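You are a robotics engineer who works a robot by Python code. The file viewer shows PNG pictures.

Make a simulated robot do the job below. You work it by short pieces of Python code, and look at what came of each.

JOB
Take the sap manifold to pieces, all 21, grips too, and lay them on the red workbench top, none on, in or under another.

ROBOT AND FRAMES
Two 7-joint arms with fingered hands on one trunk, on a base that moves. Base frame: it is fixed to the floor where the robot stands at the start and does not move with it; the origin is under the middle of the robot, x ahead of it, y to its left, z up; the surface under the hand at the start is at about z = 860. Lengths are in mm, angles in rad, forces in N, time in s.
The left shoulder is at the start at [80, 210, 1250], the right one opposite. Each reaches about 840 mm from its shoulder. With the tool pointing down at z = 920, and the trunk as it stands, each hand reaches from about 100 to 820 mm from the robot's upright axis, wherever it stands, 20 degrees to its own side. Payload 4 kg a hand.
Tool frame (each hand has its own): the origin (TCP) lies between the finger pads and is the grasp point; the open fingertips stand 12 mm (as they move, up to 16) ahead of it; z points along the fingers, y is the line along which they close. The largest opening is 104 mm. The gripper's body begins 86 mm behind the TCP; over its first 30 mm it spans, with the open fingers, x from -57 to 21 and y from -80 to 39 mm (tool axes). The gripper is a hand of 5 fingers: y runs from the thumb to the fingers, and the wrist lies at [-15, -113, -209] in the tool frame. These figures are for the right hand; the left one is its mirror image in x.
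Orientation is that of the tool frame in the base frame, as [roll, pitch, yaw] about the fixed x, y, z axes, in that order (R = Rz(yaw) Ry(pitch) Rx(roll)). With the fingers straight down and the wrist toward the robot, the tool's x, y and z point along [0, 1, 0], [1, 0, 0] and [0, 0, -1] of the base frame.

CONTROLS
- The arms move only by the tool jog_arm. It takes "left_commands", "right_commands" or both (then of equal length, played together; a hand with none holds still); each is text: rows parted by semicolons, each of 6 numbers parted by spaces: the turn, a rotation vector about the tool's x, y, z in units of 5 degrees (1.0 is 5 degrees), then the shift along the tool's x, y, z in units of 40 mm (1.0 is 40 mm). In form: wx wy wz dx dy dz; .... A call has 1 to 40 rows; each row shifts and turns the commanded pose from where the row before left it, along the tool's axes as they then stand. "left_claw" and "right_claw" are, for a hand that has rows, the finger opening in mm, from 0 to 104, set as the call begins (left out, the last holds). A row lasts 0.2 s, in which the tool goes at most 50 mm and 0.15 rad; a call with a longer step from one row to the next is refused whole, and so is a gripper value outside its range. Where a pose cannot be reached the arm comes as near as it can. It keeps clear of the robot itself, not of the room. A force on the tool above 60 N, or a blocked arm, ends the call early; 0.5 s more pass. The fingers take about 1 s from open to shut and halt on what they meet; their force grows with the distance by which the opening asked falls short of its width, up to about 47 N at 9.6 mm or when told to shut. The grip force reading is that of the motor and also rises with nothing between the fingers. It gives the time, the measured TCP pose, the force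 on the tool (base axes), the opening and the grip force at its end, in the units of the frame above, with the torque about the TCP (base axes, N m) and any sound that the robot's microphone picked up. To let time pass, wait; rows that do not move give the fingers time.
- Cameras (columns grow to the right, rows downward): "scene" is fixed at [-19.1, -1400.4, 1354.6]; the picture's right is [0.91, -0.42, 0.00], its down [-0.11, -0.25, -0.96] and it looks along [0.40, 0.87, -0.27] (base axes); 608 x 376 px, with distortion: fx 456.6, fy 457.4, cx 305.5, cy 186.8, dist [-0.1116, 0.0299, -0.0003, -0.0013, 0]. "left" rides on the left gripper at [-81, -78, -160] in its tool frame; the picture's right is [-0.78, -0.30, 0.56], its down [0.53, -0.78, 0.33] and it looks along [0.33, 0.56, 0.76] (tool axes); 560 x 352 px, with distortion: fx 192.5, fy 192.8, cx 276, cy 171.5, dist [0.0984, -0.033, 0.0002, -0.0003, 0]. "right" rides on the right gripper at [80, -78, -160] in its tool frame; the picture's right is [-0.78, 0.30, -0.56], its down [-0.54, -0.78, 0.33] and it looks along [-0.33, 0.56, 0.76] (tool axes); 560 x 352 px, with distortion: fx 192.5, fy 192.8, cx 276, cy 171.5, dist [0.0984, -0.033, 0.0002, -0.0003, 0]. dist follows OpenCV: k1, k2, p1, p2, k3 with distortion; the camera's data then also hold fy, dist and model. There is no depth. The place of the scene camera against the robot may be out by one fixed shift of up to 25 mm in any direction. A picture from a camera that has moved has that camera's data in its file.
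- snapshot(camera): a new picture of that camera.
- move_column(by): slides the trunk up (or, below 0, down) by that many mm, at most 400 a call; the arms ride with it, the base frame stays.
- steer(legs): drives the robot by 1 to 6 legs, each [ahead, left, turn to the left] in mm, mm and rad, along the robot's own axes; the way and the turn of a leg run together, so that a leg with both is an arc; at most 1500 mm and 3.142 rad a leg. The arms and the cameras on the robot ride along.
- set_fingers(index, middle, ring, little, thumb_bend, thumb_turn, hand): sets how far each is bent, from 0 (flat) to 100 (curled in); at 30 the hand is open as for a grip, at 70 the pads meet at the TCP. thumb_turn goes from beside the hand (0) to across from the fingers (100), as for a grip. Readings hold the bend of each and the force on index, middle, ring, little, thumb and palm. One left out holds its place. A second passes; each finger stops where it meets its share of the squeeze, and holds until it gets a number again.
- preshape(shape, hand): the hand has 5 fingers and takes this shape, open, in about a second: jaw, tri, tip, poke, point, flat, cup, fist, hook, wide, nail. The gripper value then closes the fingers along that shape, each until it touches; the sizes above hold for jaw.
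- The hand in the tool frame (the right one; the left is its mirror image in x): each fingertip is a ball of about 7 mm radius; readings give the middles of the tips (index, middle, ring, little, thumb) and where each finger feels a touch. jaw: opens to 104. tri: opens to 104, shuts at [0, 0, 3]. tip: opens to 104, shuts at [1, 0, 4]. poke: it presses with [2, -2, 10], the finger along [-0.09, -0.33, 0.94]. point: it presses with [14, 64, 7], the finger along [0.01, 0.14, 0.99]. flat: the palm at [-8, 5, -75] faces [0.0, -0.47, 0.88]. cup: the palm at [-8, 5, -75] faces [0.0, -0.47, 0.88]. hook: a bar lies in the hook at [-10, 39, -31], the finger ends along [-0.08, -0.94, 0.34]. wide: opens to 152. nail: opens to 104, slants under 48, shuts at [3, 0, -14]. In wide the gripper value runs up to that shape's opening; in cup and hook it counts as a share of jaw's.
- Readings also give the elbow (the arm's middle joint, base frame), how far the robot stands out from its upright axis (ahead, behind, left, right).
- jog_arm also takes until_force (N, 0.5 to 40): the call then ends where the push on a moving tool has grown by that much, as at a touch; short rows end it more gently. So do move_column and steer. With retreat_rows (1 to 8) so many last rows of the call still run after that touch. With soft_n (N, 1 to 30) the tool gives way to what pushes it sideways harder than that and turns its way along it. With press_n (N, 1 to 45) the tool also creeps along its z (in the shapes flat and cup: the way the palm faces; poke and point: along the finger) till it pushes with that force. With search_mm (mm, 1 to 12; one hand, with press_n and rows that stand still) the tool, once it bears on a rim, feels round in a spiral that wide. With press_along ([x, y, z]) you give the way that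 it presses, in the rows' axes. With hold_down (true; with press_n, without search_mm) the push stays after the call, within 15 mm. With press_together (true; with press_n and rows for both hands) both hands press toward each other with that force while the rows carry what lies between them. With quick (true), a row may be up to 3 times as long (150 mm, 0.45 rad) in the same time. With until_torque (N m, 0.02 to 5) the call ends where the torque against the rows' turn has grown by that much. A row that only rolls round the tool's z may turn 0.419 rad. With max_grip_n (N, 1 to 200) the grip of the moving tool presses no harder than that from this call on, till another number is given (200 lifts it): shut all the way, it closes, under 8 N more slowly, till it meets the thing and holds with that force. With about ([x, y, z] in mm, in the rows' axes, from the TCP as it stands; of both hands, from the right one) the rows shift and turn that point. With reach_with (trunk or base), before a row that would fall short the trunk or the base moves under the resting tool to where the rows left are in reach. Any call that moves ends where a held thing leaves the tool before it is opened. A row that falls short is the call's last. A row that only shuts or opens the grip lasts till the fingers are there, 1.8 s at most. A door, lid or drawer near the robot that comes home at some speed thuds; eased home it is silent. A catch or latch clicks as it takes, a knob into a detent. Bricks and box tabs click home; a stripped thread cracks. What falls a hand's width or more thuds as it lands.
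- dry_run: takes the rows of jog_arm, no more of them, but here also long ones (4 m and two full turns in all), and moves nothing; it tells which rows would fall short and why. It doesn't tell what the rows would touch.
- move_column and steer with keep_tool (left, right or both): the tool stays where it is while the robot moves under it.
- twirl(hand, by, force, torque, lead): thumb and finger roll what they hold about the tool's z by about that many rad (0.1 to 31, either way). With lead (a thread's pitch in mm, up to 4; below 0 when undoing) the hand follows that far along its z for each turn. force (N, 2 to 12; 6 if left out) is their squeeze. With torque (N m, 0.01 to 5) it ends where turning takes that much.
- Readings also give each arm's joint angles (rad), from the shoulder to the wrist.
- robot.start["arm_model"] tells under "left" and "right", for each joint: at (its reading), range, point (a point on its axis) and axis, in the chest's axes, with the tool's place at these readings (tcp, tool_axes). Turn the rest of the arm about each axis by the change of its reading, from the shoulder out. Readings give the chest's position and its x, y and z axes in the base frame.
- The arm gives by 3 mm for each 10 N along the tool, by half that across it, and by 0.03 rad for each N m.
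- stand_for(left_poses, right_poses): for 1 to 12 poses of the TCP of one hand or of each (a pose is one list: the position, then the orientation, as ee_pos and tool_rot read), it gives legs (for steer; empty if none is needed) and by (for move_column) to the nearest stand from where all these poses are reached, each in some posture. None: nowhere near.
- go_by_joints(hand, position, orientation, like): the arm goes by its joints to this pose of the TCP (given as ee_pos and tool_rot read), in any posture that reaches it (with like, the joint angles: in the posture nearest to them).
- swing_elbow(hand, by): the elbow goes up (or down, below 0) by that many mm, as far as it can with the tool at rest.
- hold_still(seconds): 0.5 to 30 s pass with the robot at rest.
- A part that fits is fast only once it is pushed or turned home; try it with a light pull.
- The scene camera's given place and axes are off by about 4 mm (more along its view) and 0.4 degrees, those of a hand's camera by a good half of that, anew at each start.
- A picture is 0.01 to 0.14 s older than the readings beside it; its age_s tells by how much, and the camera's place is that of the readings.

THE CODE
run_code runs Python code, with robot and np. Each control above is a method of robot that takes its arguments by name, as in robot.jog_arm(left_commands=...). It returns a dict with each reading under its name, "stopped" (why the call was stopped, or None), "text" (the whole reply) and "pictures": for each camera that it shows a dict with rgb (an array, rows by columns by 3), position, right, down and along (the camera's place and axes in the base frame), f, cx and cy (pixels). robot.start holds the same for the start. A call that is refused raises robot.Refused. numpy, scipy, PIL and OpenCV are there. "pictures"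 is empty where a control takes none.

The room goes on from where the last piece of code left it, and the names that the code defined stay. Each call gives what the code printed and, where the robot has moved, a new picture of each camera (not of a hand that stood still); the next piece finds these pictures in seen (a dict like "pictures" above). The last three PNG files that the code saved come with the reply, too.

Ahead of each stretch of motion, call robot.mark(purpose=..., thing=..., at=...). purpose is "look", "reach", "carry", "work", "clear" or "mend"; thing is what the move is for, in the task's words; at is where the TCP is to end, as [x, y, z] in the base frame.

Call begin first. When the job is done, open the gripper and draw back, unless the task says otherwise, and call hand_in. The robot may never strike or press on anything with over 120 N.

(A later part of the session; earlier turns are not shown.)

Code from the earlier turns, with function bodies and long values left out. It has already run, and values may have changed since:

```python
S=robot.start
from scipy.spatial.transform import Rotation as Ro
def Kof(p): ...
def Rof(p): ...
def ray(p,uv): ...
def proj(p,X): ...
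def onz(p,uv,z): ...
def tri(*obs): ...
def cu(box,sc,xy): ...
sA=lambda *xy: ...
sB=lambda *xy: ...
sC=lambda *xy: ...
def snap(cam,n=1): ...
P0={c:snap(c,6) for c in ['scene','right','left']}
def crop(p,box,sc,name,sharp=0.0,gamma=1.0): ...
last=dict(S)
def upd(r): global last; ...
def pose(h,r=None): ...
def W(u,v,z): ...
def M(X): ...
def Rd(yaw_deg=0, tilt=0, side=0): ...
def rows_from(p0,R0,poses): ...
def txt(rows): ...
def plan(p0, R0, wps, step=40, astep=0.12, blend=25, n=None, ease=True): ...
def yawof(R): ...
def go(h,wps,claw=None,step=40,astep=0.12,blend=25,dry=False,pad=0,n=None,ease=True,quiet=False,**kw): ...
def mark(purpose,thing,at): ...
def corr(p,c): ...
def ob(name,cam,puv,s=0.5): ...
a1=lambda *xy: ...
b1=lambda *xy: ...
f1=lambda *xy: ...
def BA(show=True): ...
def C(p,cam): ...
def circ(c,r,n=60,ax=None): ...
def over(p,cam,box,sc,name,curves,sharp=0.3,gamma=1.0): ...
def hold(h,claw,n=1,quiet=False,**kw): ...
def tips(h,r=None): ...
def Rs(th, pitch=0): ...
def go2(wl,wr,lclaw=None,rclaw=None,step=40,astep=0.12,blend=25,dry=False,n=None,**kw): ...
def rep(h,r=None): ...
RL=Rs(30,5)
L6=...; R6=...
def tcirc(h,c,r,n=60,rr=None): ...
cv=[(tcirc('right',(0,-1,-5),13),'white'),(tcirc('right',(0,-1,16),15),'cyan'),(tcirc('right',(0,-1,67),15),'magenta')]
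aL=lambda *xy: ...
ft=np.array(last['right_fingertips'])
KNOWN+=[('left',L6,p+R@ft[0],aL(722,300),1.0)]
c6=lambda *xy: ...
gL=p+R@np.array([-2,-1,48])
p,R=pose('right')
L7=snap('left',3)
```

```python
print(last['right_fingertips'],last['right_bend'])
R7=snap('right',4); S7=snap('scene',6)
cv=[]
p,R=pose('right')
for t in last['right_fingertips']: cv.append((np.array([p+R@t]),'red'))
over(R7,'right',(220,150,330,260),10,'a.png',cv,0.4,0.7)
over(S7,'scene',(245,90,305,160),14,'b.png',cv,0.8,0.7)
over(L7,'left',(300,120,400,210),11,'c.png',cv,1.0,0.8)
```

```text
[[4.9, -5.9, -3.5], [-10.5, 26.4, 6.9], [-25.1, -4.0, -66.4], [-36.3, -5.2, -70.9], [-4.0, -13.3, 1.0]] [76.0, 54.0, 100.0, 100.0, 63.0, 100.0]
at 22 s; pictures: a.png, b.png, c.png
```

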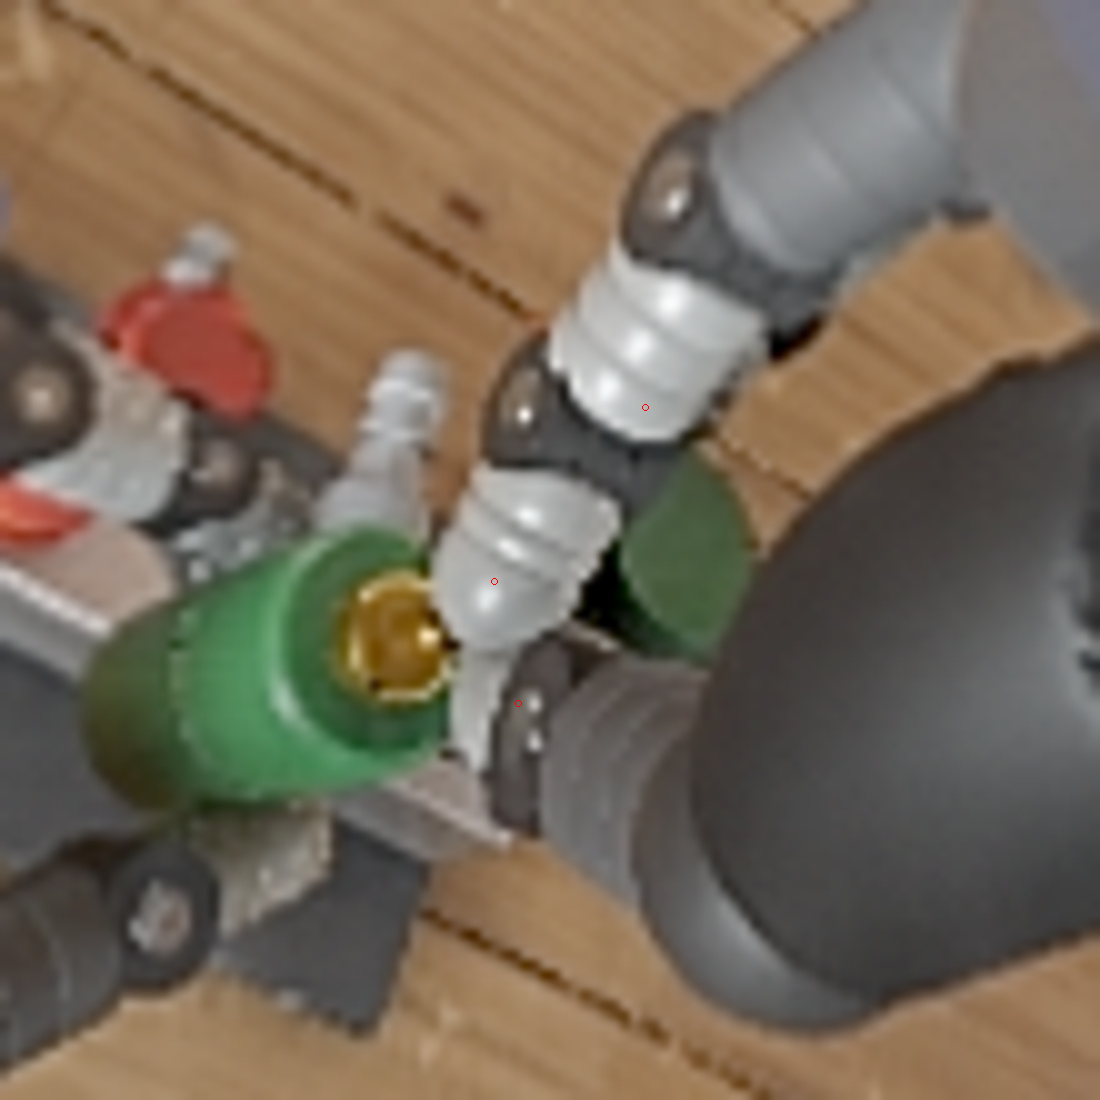

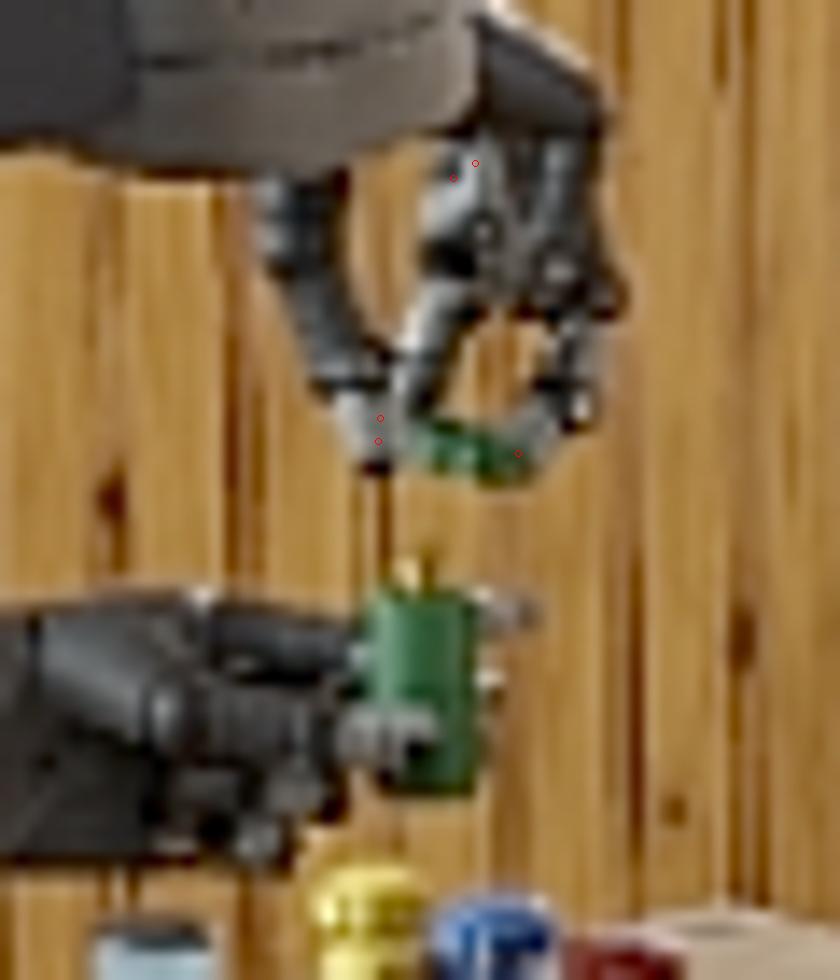

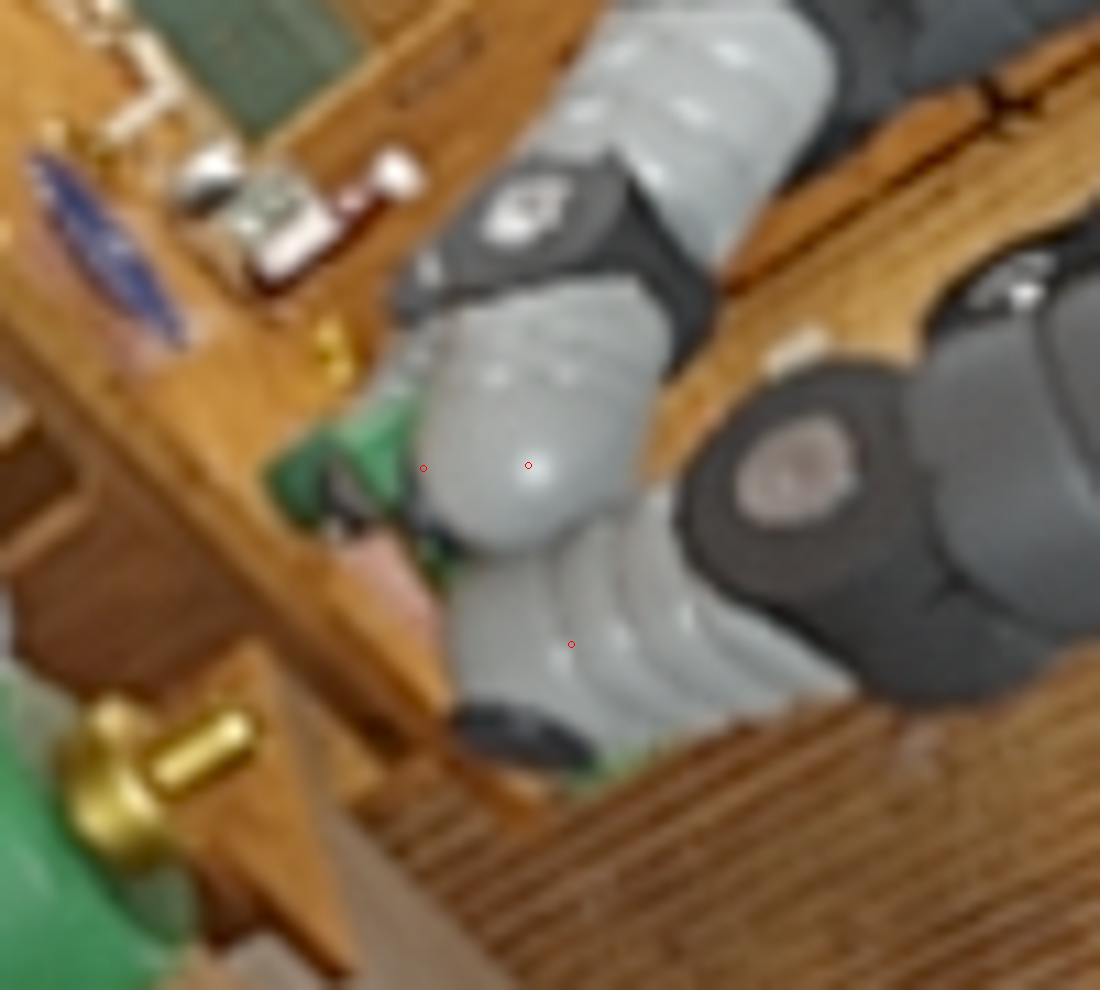

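```python
for uv in [(186,176),(352,243),(472,197),(297,155)]: print(M(onz(C(P0['scene'],'scene'),uv,860)))
def slerp(A,B,t): return A@Ro.from_rotvec(Ro.from_matrix(A.T@B).as_rotvec()*t).as_matrix()
RB=Rd(0,-14,5)
wl=[(W(330,-70,1075),slerp(RL,RB,.55)),(W(480,90,990),RB),(W(480,90,892),RB)]
wr=[(W(-100,-105,1050),Rd(0)),(W(-235,-120,950),Rd(0)),(W(-235,-120,888),Rd(0))]
r=go2(wl,wr,dry=True)
print(last['left_joint angles'],last['left_fingertips'])
```

```text
[ 577.6 -204.5  860. ]
[-405.9 -188.9  860. ]
[-396.2  460.6  860. ]
[603.4 438.7 860. ]
17 every row is in reach
left fingertips at the last pose, as now bent (base frame): [[609.0, 534.0, 890.0], [606.0, 547.0, 892.0], [568.0, 547.0, 955.0], [562.0, 558.0, 960.0], [575.0, 530.0, 883.0]]
right fingertips at the last pose, as now bent (base frame): [[582.0, -208.0, 892.0], [618.0, -214.0, 882.0], [593.0, -236.0, 954.0], [596.0, -247.0, 959.0], [579.0, -218.0, 887.0]]
[1.539, -0.506, -1.218, 1.967, 0.712, -0.635, 0.356] [[-4.6, 13.7, 4.0], [8.4, 15.4, 3.0], [25.6, -4.5, -64.8], [37.4, -5.9, -69.7], [1.3, -19.8, 3.1]]
at 22 s; pictures: scene
```

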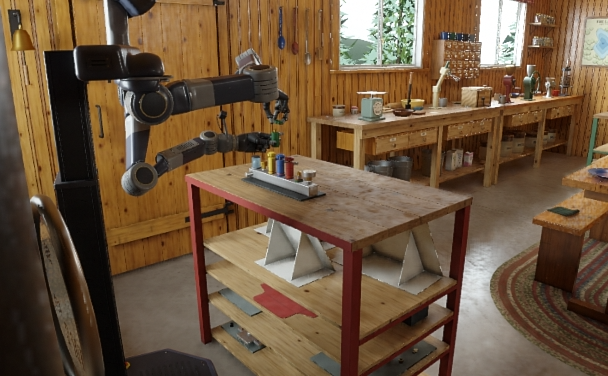

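```python
mark('carry','green grip and green valve body',W(-235,-120,874))
wl[-1]=(W(480,90,900),RB); wr[-1]=(W(-235,-120,892),Rd(0))
r=go2(wl,wr,step=36)
print(r['left_joint angles'],r['left_elbow'],r['right_fingertips'])
L8=snap('left',3); R8=snap('right',3)
crop(L8,(200,120,400,290),6,'a.png',1.0); crop(R8,(220,150,330,260),8,'b.png',0.4,0.7)
```

```text
l t=26.4 uvz [481.2  87.9 899.3] yaw 0.3 tilt 15.0 F [-0.6, 0.9, -1.2] open 14.8 grip 34.9 ff [17.5, 16.5, 0.1, 0.0, 34.0, 0.0] 
    {'left_touch': [[-4.9, 10.9, 3.7], [8.9, 10.1, 2.9], None, None, [2.1, -15.0, 2.8]]}
r t=26.4 uvz [-236.  -119.3  893.1] yaw 0.0 tilt 0.3 F [-0.5, 0.3, 0.0] open 15.6 grip 34.5 ff [24.2, 29.7, 0.0, 0.1, 26.7, 0.0] 
    {'right_touch': [[1.1, -3.1, 0.3], [-8.9, 22.9, 4.7], None, None, [-1.8, -7.1, 1.8]]}
[1.218, 0.895, -1.161, 1.138, 0.634, -0.702, 0.105] [139.3, 430.1, 1054.6] [[5.1, -6.9, -5.5], [-9.7, 26.0, 5.4], [-25.1, -4.0, -66.4], [-36.3, -5.2, -70.9], [-3.4, -13.4, 1.3]]
at 26 s; pictures: scene, right, left, a.png, b.png
```

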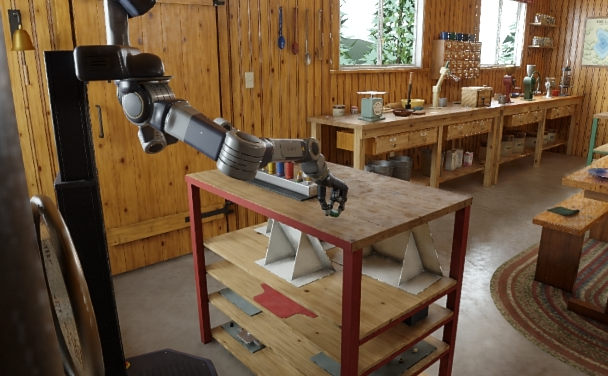

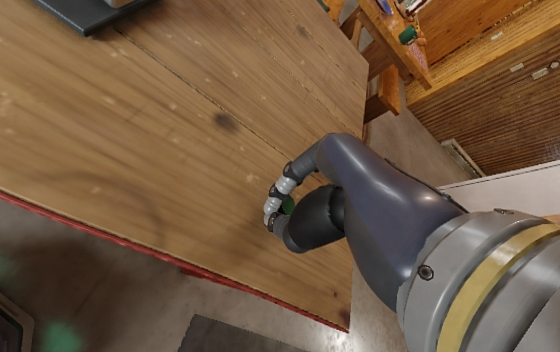

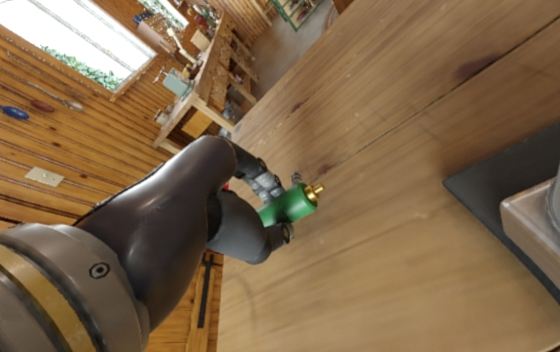

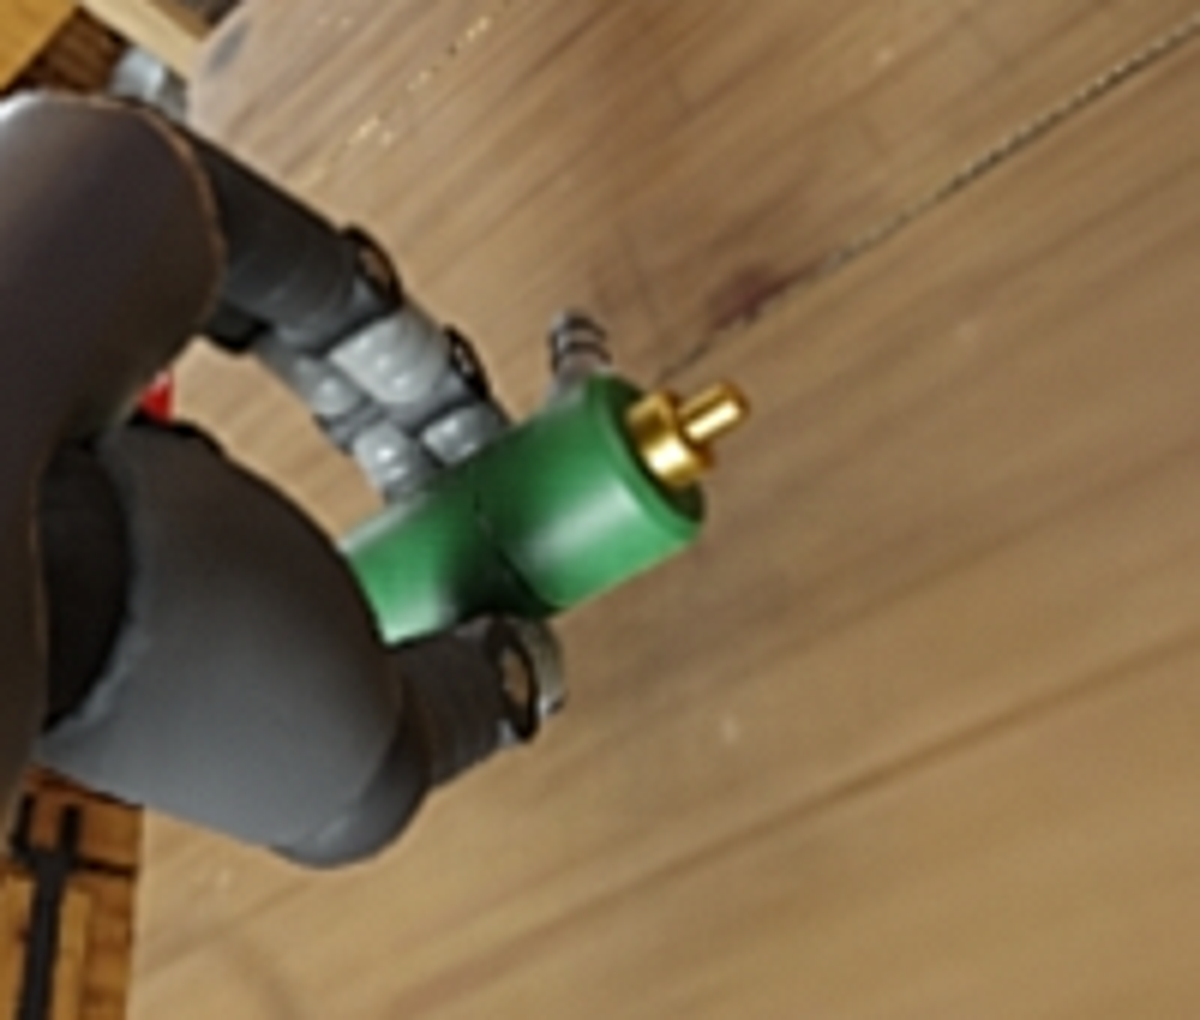

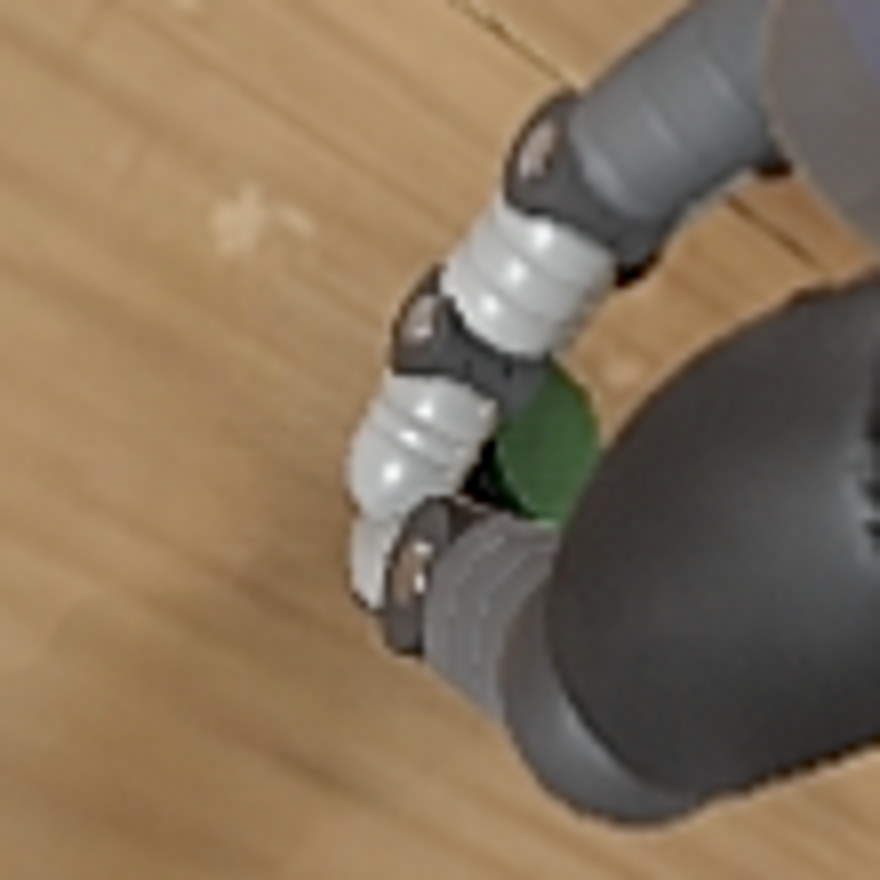

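```python
print(last['right_elbow'],M(last['right_elbow']))
def down(h,dz,f=2.5,step=4,**kw):
    p,R=pose(h); return go(h,[(p-[0,0,dz],None)],step=step,ease=False,until_force=f,**kw)
mark('carry','green grip',W(-236,-119,872))
r=down('right',24)
print(tips('right'))
mark('carry','green valve body',W(481,88,877))
r=down('left',28)
print(tips('left'))
```

```text
[248.0, -438.9, 1142.7] [-361.1 -511.  1142.7]
r t=28.3 uvz [-235.2 -120.   873.5] yaw 0.0 tilt 0.3 F [0.6, 0.9, 0.7] open 16.2 grip 34.8 ff [24.6, 29.0, 0.1, 0.0, 26.1, 0.0] STOP: stopped in row 6 (right hand): the force on the tool changed by as much as was asked; the commanded pose now lies on the row's line, as far along as the tool got
    {'right_touch': [[1.4, -3.3, 0.5], [-9.7, 22.2, 4.1], None, None, [-2.5, -7.3, 1.6]], 'stopped in row 6 (right hand)': "the force on the tool changed by as much as was asked; the commanded pose now lies on the row's line, as far along as the tool got"}
[[-230.1 -126.8  879. ]
 [-246.1  -94.7  868.2]
 [-260.  -123.7  940. ]
 [-271.2 -124.9  944.6]
 [-238.  -132.6  872.3]]
l t=30.3 uvz [482.4  87.1 877.2] yaw 0.3 tilt 14.9 F [-0.4, 0.4, -0.2] open 14.9 grip 35.3 ff [17.6, 17.5, 0.0, 0.0, 35.1, 0.0] STOP: stopped in row 7 (left hand): the force on the tool changed by as much as was asked; the commanded pose now lies on the row's line, as far along as the tool got
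    {'left_touch': [[-4.5, 11.7, 4.7], [9.5, 11.4, 3.0], None, None, [2.8, -15.4, 3.1]], 'stopped in row 7 (left hand)': "the force on the tool changed by as much as was asked; the commanded pose now lies on the row's line, as far along as the tool got"}
[[478.3 101.5 876.3]
 [491.1 102.6 878.8]
 [502.   67.4 942. ]
 [513.4  63.7 947.2]
 [484.3  68.3 869.7]]
at 30 s; pictures: scene, right, left
```

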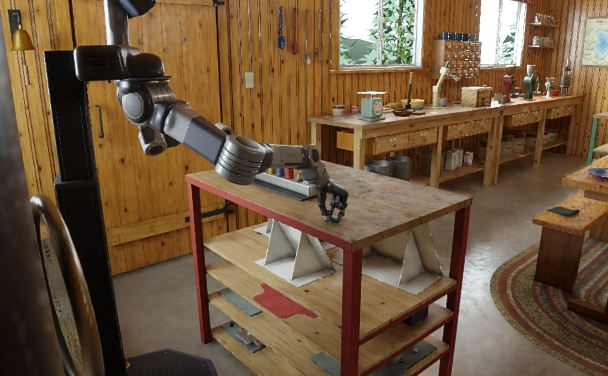

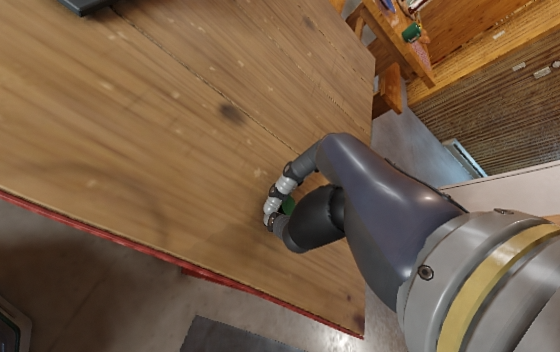

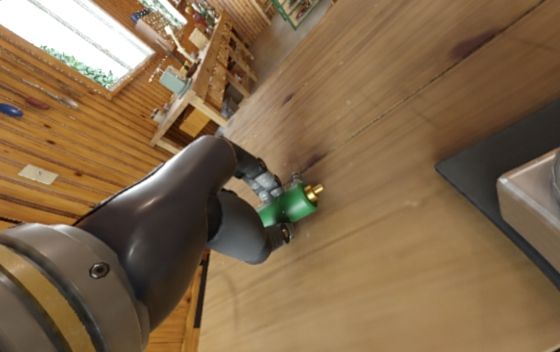

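```python
pl,Rl=pose('left'); pr,Rr=pose('right')
mark('clear','green grip and green valve body',pr+[0,0,70])
rows=[np.zeros(6)]*3
rl=rows+rows_from(pl,Rl,plan(pl,Rl,[(pl+[0,0,70],None)],n=4)); rr=rows+rows_from(pr,Rr,plan(pr,Rr,[(pr+[0,0,70],None)],n=4))
r=upd(robot.jog_arm(left_commands=txt([np.zeros(6)]*2),right_commands=txt([np.zeros(6)]*2),left_claw=40,right_claw=52)); rep('left',r); rep('right',r)
r=go2([(pl+[0,0,70],None)],[(pr+[0,0,70],None)],step=30)
L9=snap('left',3); R9=snap('right',3)
crop(L9,(200,120,400,290),6,'a.png',1.0); crop(R9,(200,150,330,280),8,'b.png',0.4,0.7)
```

```text
l t=32.8 uvz [482.1  86.9 880.1] yaw 0.3 tilt 14.9 F [0.3, 0.63, 2.72] open 39.3 grip 0.1 ff [0.0, 0.0, 0.0, 0.1, 4.8, 0.1] 
    {'left_touch': [None, None, None, None, [-3.1, -31.8, 11.6]]}
r t=32.8 uvz [-235.2 -120.5  873.4] yaw 0.0 tilt 0.3 F [-0.17, 0.02, 0.13] open 51.9 grip 0.0 ff [0.0, 0.0, 0.0, 0.0, 0.0, 0.0] 
l t=34.1 uvz [482.2  86.9 944.2] yaw 0.4 tilt 15.0 F [-0.6, -0.2, -0.2] open 41.3 grip 0.0 ff [0.0, 0.1, 0.0, 0.0, 0.0, 0.0] 
r t=34.1 uvz [-234.2 -118.4  943.7] yaw 0.2 tilt 0.5 F [-0.2, -0.2, -0.1] open 51.9 grip 0.1 ff [0.1, 0.0, 0.0, 0.0, 0.1, 0.1]
at 34 s; pictures: scene, right, left, a.png, b.png
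```

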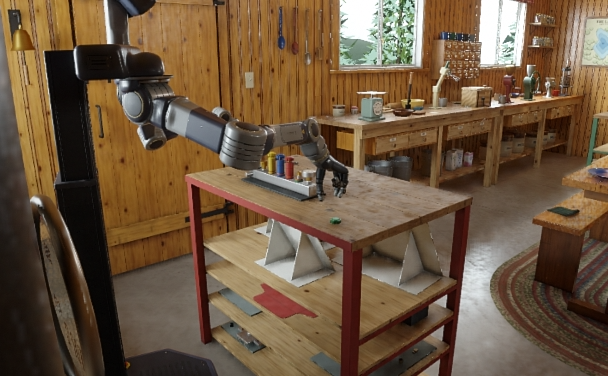

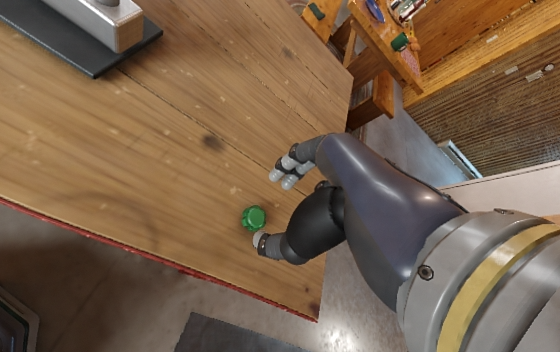

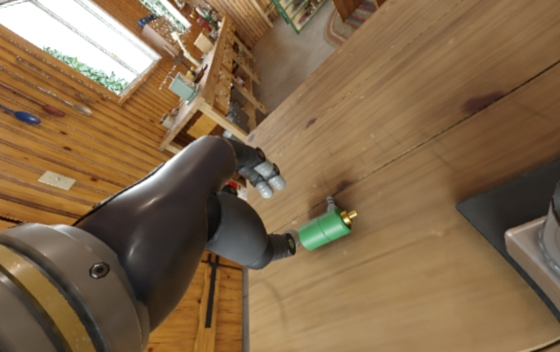

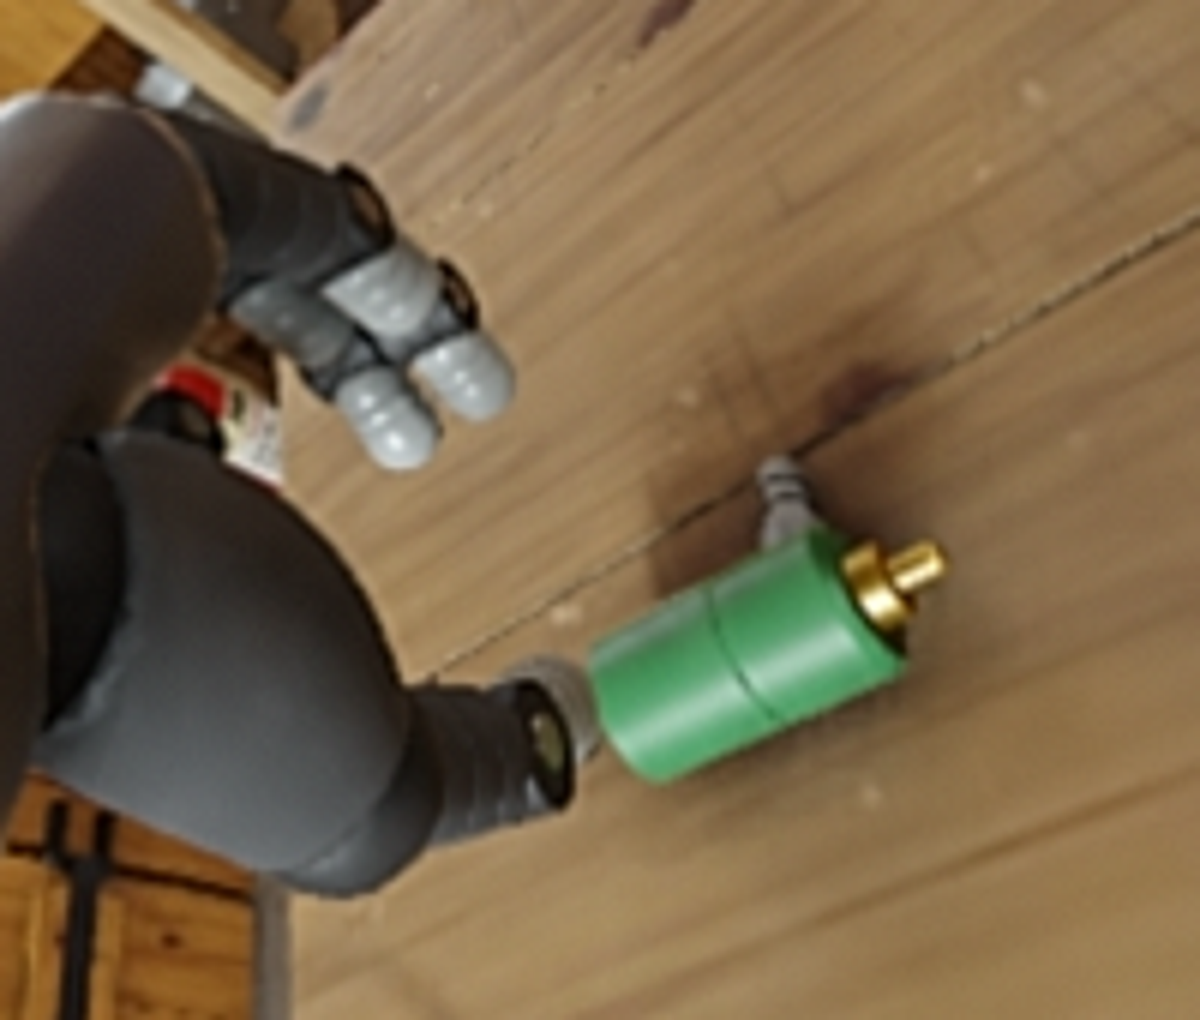

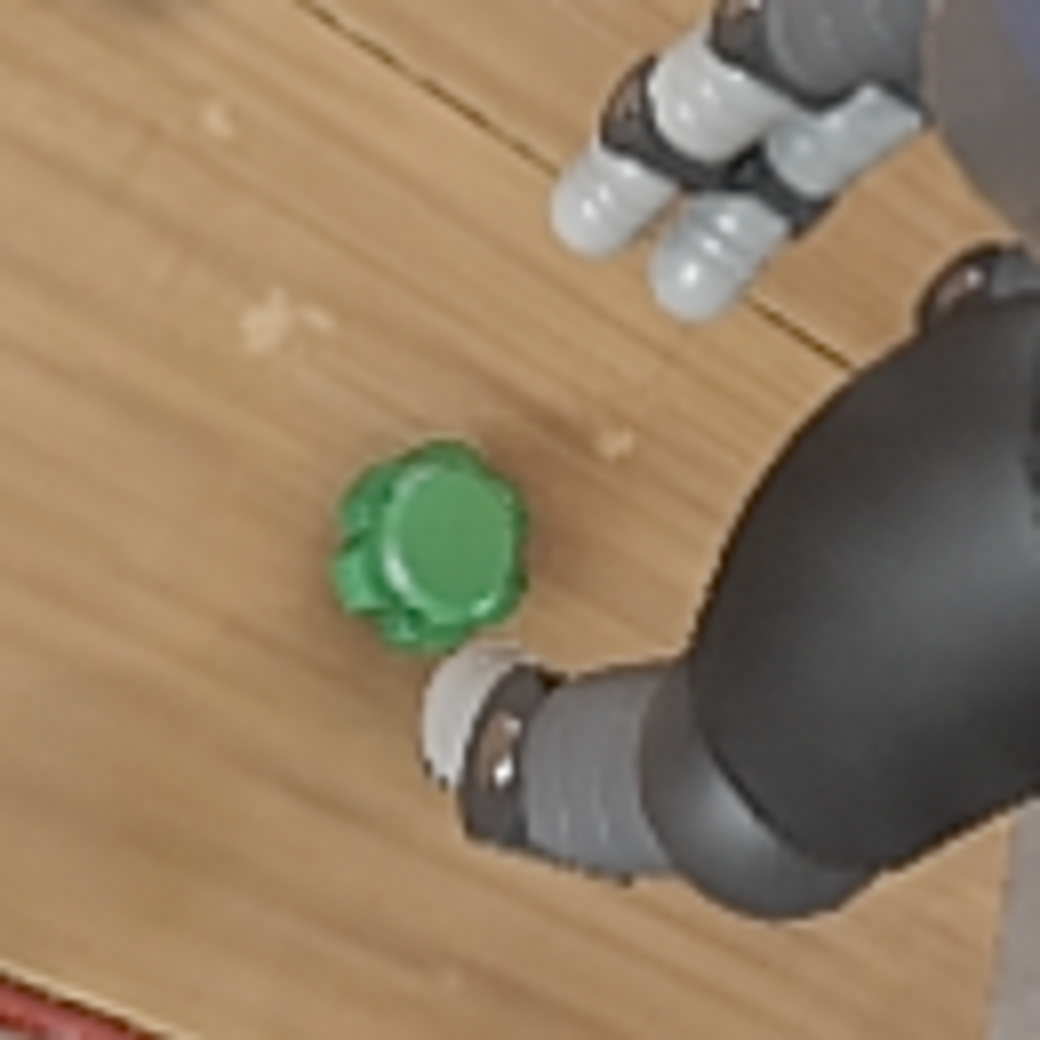

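```python
ST={'gauge':(1,.8),'green':(57,.3),'red':(113,-.2),'blue':(169,-.7),'yel':(225,-1.2),'knurl':(281,-1.7),'bowl':(337,-2.2)}
RL=Rs(15,5); RB=Rd(0,0,5)
def Hof(k): return W(ST[k][0],-30,1120)
def to_valve(k,dry=False):
    u,v=ST[k]; H=Hof(k); pl,Rl=pose('left'); pr,Rr=pose('right'); m=M(pr); ml=M(pl)
    wait=H+[0,0,-30]-RL[:,2]*190
    wl=[(W(ml[0]-15,(ml[1]-60)/2,1060),slerp(Rl,RL,.35)),(wait,RL)]
    wr=[(W(m[0]+80,m[1]+25,1025),Rd(0)),(W(u-.5,v,1045),Rd(0)),(W(u-.5,v,988),Rd(0))]
    if not dry: mark('reach',k+' valve grip',W(u,v,988))
    return go2(wl,wr,lclaw=60,rclaw=56,dry=dry,blend=30)
r=to_valve('red',True)
if 'every row is in reach' in r['text']:
    r=to_valve('red'); print(r['left_joint angles'],r['left_elbow'])
    Ra=snap('right',3); La=snap('left',3)
    u,v=ST['red']; cv=[(circ(W(u,v,993),12),'white'),(tcirc('right',(0.5,0,-5),12),'cyan')]
    over(Ra,'right',(190,140,330,280),8,'a.png',cv)
```

```text
15 every row is in reach
left fingertips at the last pose, as now bent (base frame): [[509.0, 321.0, 1115.0], [509.0, 322.0, 1097.0], [448.0, 358.0, 1086.0], [444.0, 363.0, 1076.0], [461.0, 294.0, 1106.0]]
right fingertips at the last pose, as now bent (base frame): [[639.0, 173.0, 984.0], [644.0, 156.0, 984.0], [610.0, 129.0, 1044.0], [611.0, 118.0, 1050.0], [577.0, 146.0, 985.0]]
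l t=38.4 uvz [ 295.5  -80.5 1106.7] yaw 14.7 tilt 84.9 F [0.0, -0.9, 0.6] open 58.9 grip 0.1 ff [0.1, 0.1, 0.1, 0.0, 0.0, 0.0] 
r t=38.4 uvz [109.8  -0.  989.3] yaw -0.0 tilt 0.1 F [1.0, 0.3, 0.0] open 55.1 grip 0.1 ff [0.1, 0.0, 0.0, 0.0, 0.0, 0.0] 
[1.599, 0.297, -0.885, 1.857, 1.482, -1.11, 0.513] [62.7, 285.3, 961.8]
at 38 s; pictures: scene, right, left, a.png
```

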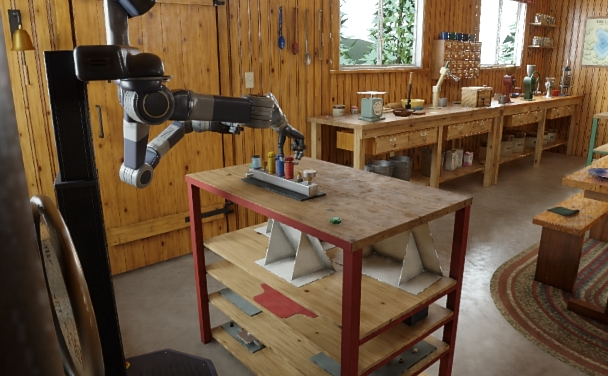

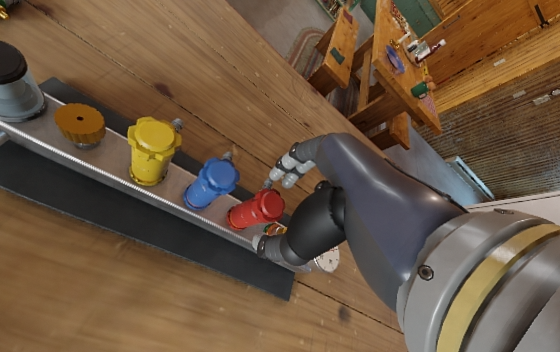

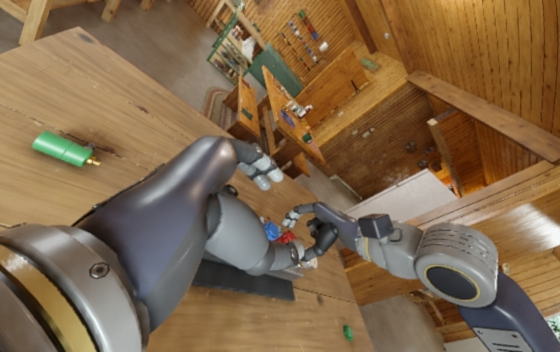

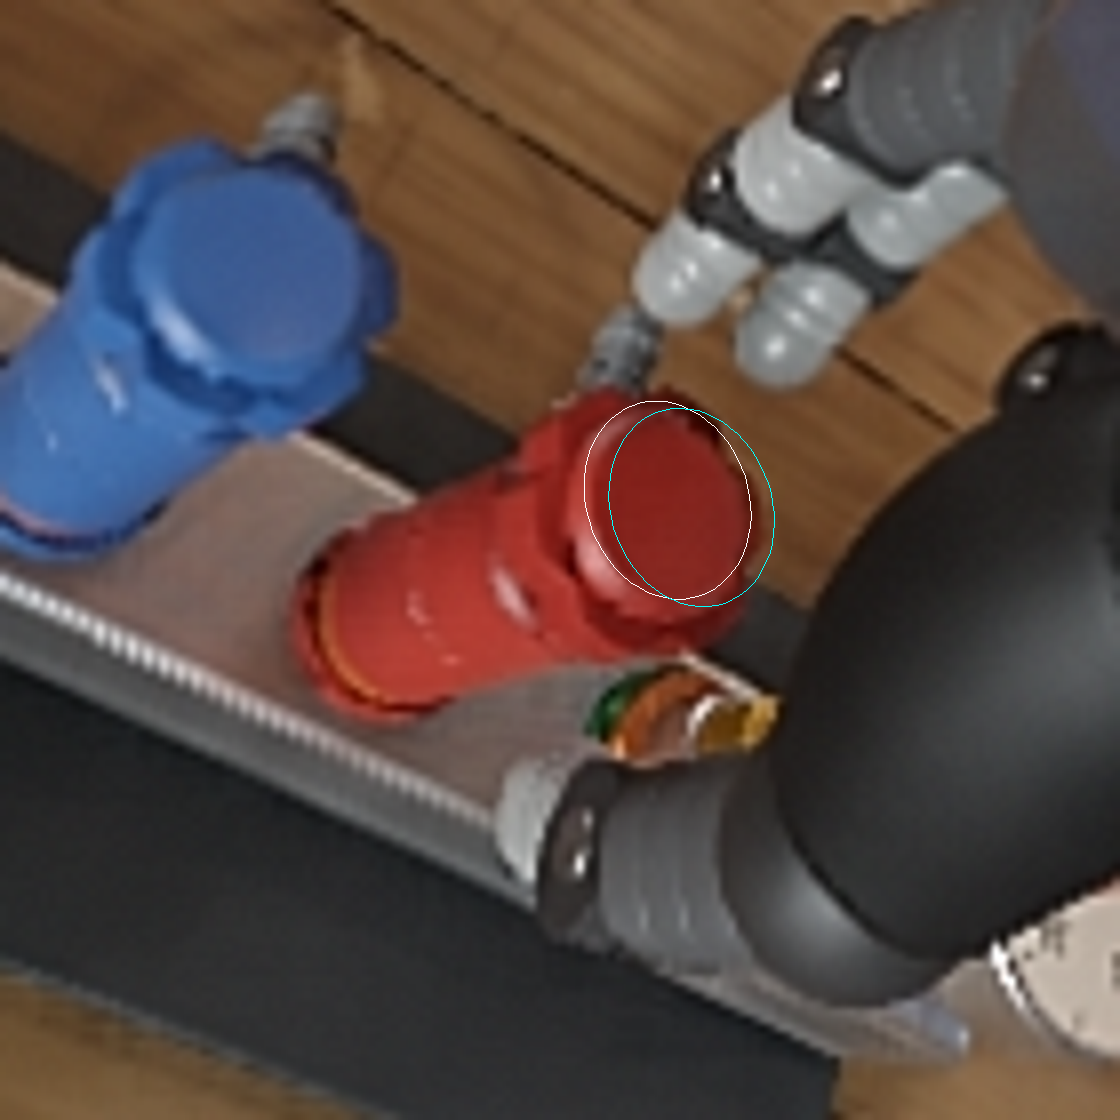

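```python
MNT={}
for h in('left','right'):
    p,R=pose(h,S); q=S['pictures'][h]; MNT[h]=(R.T@(np.array(q['position'])-p),R.T@Rof(q))
def refresh(h,q=None):
    q=q or robot.snapshot(camera=h)['pictures'][h]
    R=Rof(q)@MNT[h][1].T; p=np.array(q['position'])-R@MNT[h][0]
    last[h+'_ee_pos']=list(p); last[h+'_tool_rot']=list(Ro.from_matrix(R).as_euler('xyz')); return p,R
for h in('left','right'):
    refresh(h); rep(h)
_go,_go2=go,go2
def go(h,*a,**k): refresh(h); return _go(h,*a,**k)
def go2(*a,**k): refresh('left'); refresh('right'); return _go2(*a,**k)
u,v=ST['red']
r=go('right',[(W(u-.7,v-.7,988),Rd(0))],n=1,pad=4,claw=20,max_grip_n=20)
print(r['right_fingertips'])
```

```text
l t=38.4 uvz [ 296.2  -78.8 1107. ] yaw 14.7 tilt 84.9 F [0.0, -0.9, 0.6] open 58.9 grip 0.1 ff [0.1, 0.1, 0.1, 0.0, 0.0, 0.0] 
r t=38.4 uvz [109.9   0.1 987.2] yaw 0.1 tilt 0.2 F [1.0, 0.3, 0.0] open 55.1 grip 0.1 ff [0.1, 0.0, 0.0, 0.0, 0.0, 0.0] 
r t=40.6 uvz [115.   -1.2 989.2] yaw 0.1 tilt 0.1 F [-0.39, -0.61, 0.17] open 25.1 grip 20.2 ff [10.4, 6.7, 0.0, 0.0, 16.5, 0.0] 
    {'right_touch': [[7.6, 14.9, 3.4], [-7.6, 13.1, 2.7], None, None, [2.5, -16.6, 1.7]], 'heard': 'pop'}
[[9.5, 19.3, 4.2], [-9.3, 16.9, 2.9], [-24.6, -5.4, -65.0], [-36.8, -6.0, -70.1], [-0.5, -21.0, 1.7]]
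at 41 s; pictures: scene, right
```

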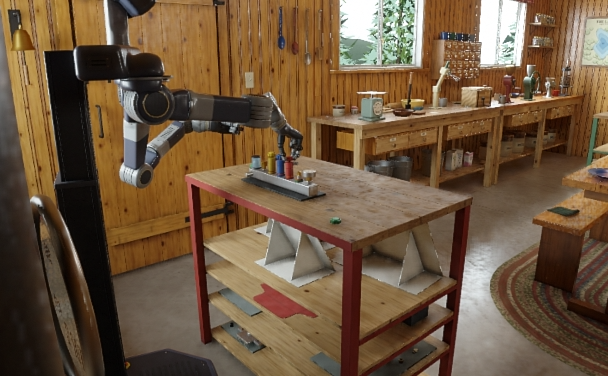

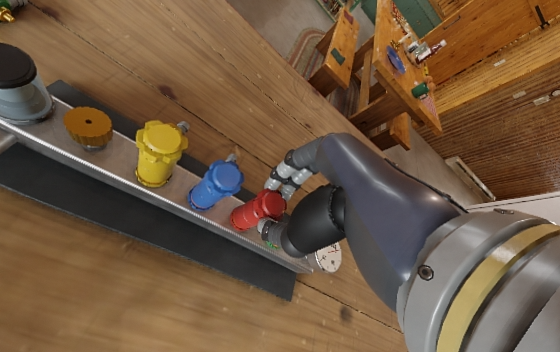

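```python
CMD={'right':(W(114.9,-1.2,988.9),Rd(0)),'left':(Hof('red')+[0,0,-30]-RL[:,2]*190,RL)}
print(M(CMD['left'][0]))
def after(h,r,poses):
    if r['stopped']:
        p,R=pose(h); p0,R0=CMD[h]; P_=[p0]+[q for q,_ in poses]; best=None
        for i in range(len(poses)):
            a,b=P_[i],P_[i+1]; t=np.clip((p-a)@(b-a)/max((b-a)@(b-a),1e-9),0,1); x=a+t*(b-a); d=np.linalg.norm(x-p)
            if best is None or d<best[0]: best=(d,x,poses[i][1])
        CMD[h]=(best[1],best[2]) if best[0]<3 else (p,R)
    else: CMD[h]=poses[-1]
def go(h,wps,claw=None,step=40,astep=0.12,blend=25,dry=False,pad=0,pre=0,n=None,ease=True,quiet=False,**kw):
    p0,R0=CMD[h]; poses=[(p0,R0)]*pre+plan(p0,R0,wps,step,astep,blend,n,ease); poses+=[poses[-1]]*pad
    a={h+'_commands':txt(rows_from(p0,R0,poses))}
    if dry:
        r=robot.dry_run(**a); print(len(poses),r['text']); return r
    if claw is not None: a[h+'_claw']=float(claw)
    r=upd(robot.jog_arm(**a,**kw)); after(h,r,poses)
    if not quiet: rep(h,r); print('    cmd',M(CMD[h][0]))
    return r
def go2(wl,wr,lclaw=None,rclaw=None,step=40,astep=0.12,blend=25,dry=False,n=None,pad=0,pre=0,**kw):
    w={'left':wl,'right':wr}
    n=n or max(len(plan(*CMD[h],w[h],step,astep,blend)) for h in w)
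    ps={h:[CMD[h]]*pre+plan(*CMD[h],w[h],step,astep,blend,n) for h in w}
    for h in w: ps[h]+=[ps[h][-1]]*pad
    a={h+'_commands':txt(rows_from(*CMD[h],ps[h])) for h in w}
    if dry:
        r=robot.dry_run(**a); print(n,r['text']); return r
    if lclaw is not None: a['left_claw']=float(lclaw)
    if rclaw is not None: a['right_claw']=float(rclaw)
    r=upd(robot.jog_arm(**a,**kw))
    for h in w: after(h,r,ps[h]); rep(h,r); print('    cmd',M(CMD[h][0]))
    return r
def down(h,dz,f=2.5,step=4,**kw):
    p,R=CMD[h]; return go(h,[(p-[0,0,dz],None)],step=step,ease=False,until_force=f,**kw)
def rep(h,r=None):
    r=r or last; p,R=pose(h,r)
    print(h[0],'t=%.1f'%r['time_s'],'uvz',M(p),'yaw %.1f'%yawof(R),'tilt %.1f'%np.degrees(np.arccos(np.clip(-R[2,2],-1,1))),'F',r.get(h+'_mean force') if (r is not last and h+'_mean force' in r) else r[h+'_contact_force'],'open',r[h+'_opening'],'grip',r[h+'_grip_force'],'ff',r[h+'_finger forces'],('STOP: '+str(r['stopped'])[:110]) if r['stopped'] else '')
    if r is not last:
        extra={k:v for k,v in r.items() if k not in S and 'joints allow' not in k and 'mean force' not in k and not k.startswith('stopped') and not k.startswith('left_' if h=='right' else 'right_')}
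        if extra: print('   ',extra)
Rb=snap('right',3); Sb=snap('scene',5)
crop(Rb,(190,140,330,280),8,'a.png',.3); crop(Sb,(240,125,335,205),11,'b.png',0.8)
```

```text
[ 295.8  -79.  1106.6]
at 41 s; pictures: a.png, b.png
```

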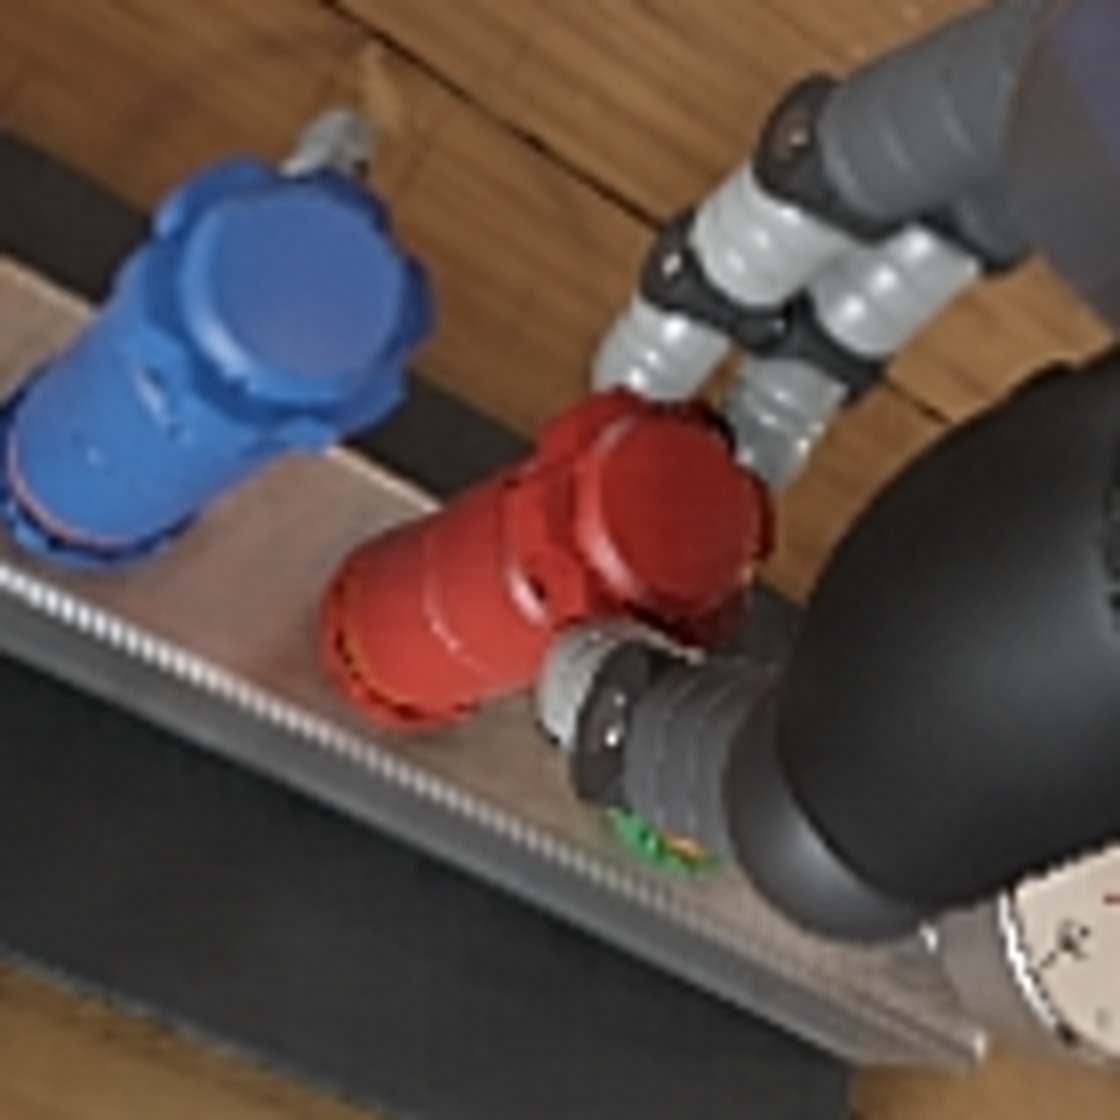

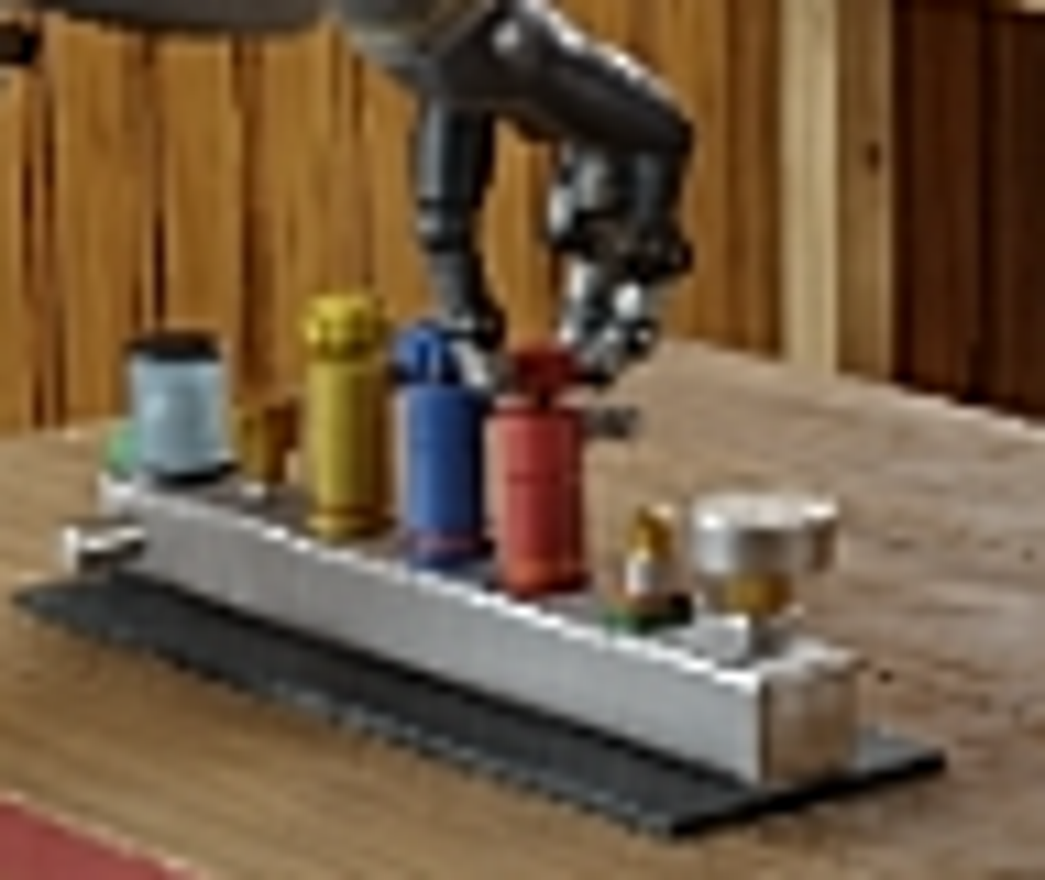

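```python
p,R=CMD['right']; mark('work','red valve',p+[0,0,48])
r=go('right',[(p+[0,0,48],None)],step=5,ease=False,until_force=12)
print(r['right_fingertips'])
Rb=snap('right',3); Sb=snap('scene',5)
crop(Rb,(190,140,330,280),8,'a.png',.3); crop(Sb,(240,115,335,205),11,'b.png',0.8)
```

```text
r t=43.1 uvz [ 113.2   -1.5 1035.3] yaw -0.0 tilt 0.1 F [0.0, 0.7, -1.4] open 24.2 grip 19.6 ff [10.5, 6.7, 0.1, 0.0, 16.3, 0.1] 
    {'right_touch': [[7.5, 15.1, 3.6], [-6.6, 12.9, 3.4], None, None, [1.4, -15.6, 3.0]]}
    cmd [ 114.9   -1.2 1036.9]
[[9.5, 19.3, 4.2], [-8.8, 18.2, 3.9], [-24.9, -4.0, -66.5], [-36.8, -6.1, -70.5], [-0.5, -21.0, 1.7]]
at 43 s; pictures: scene, right, a.png, b.png
```

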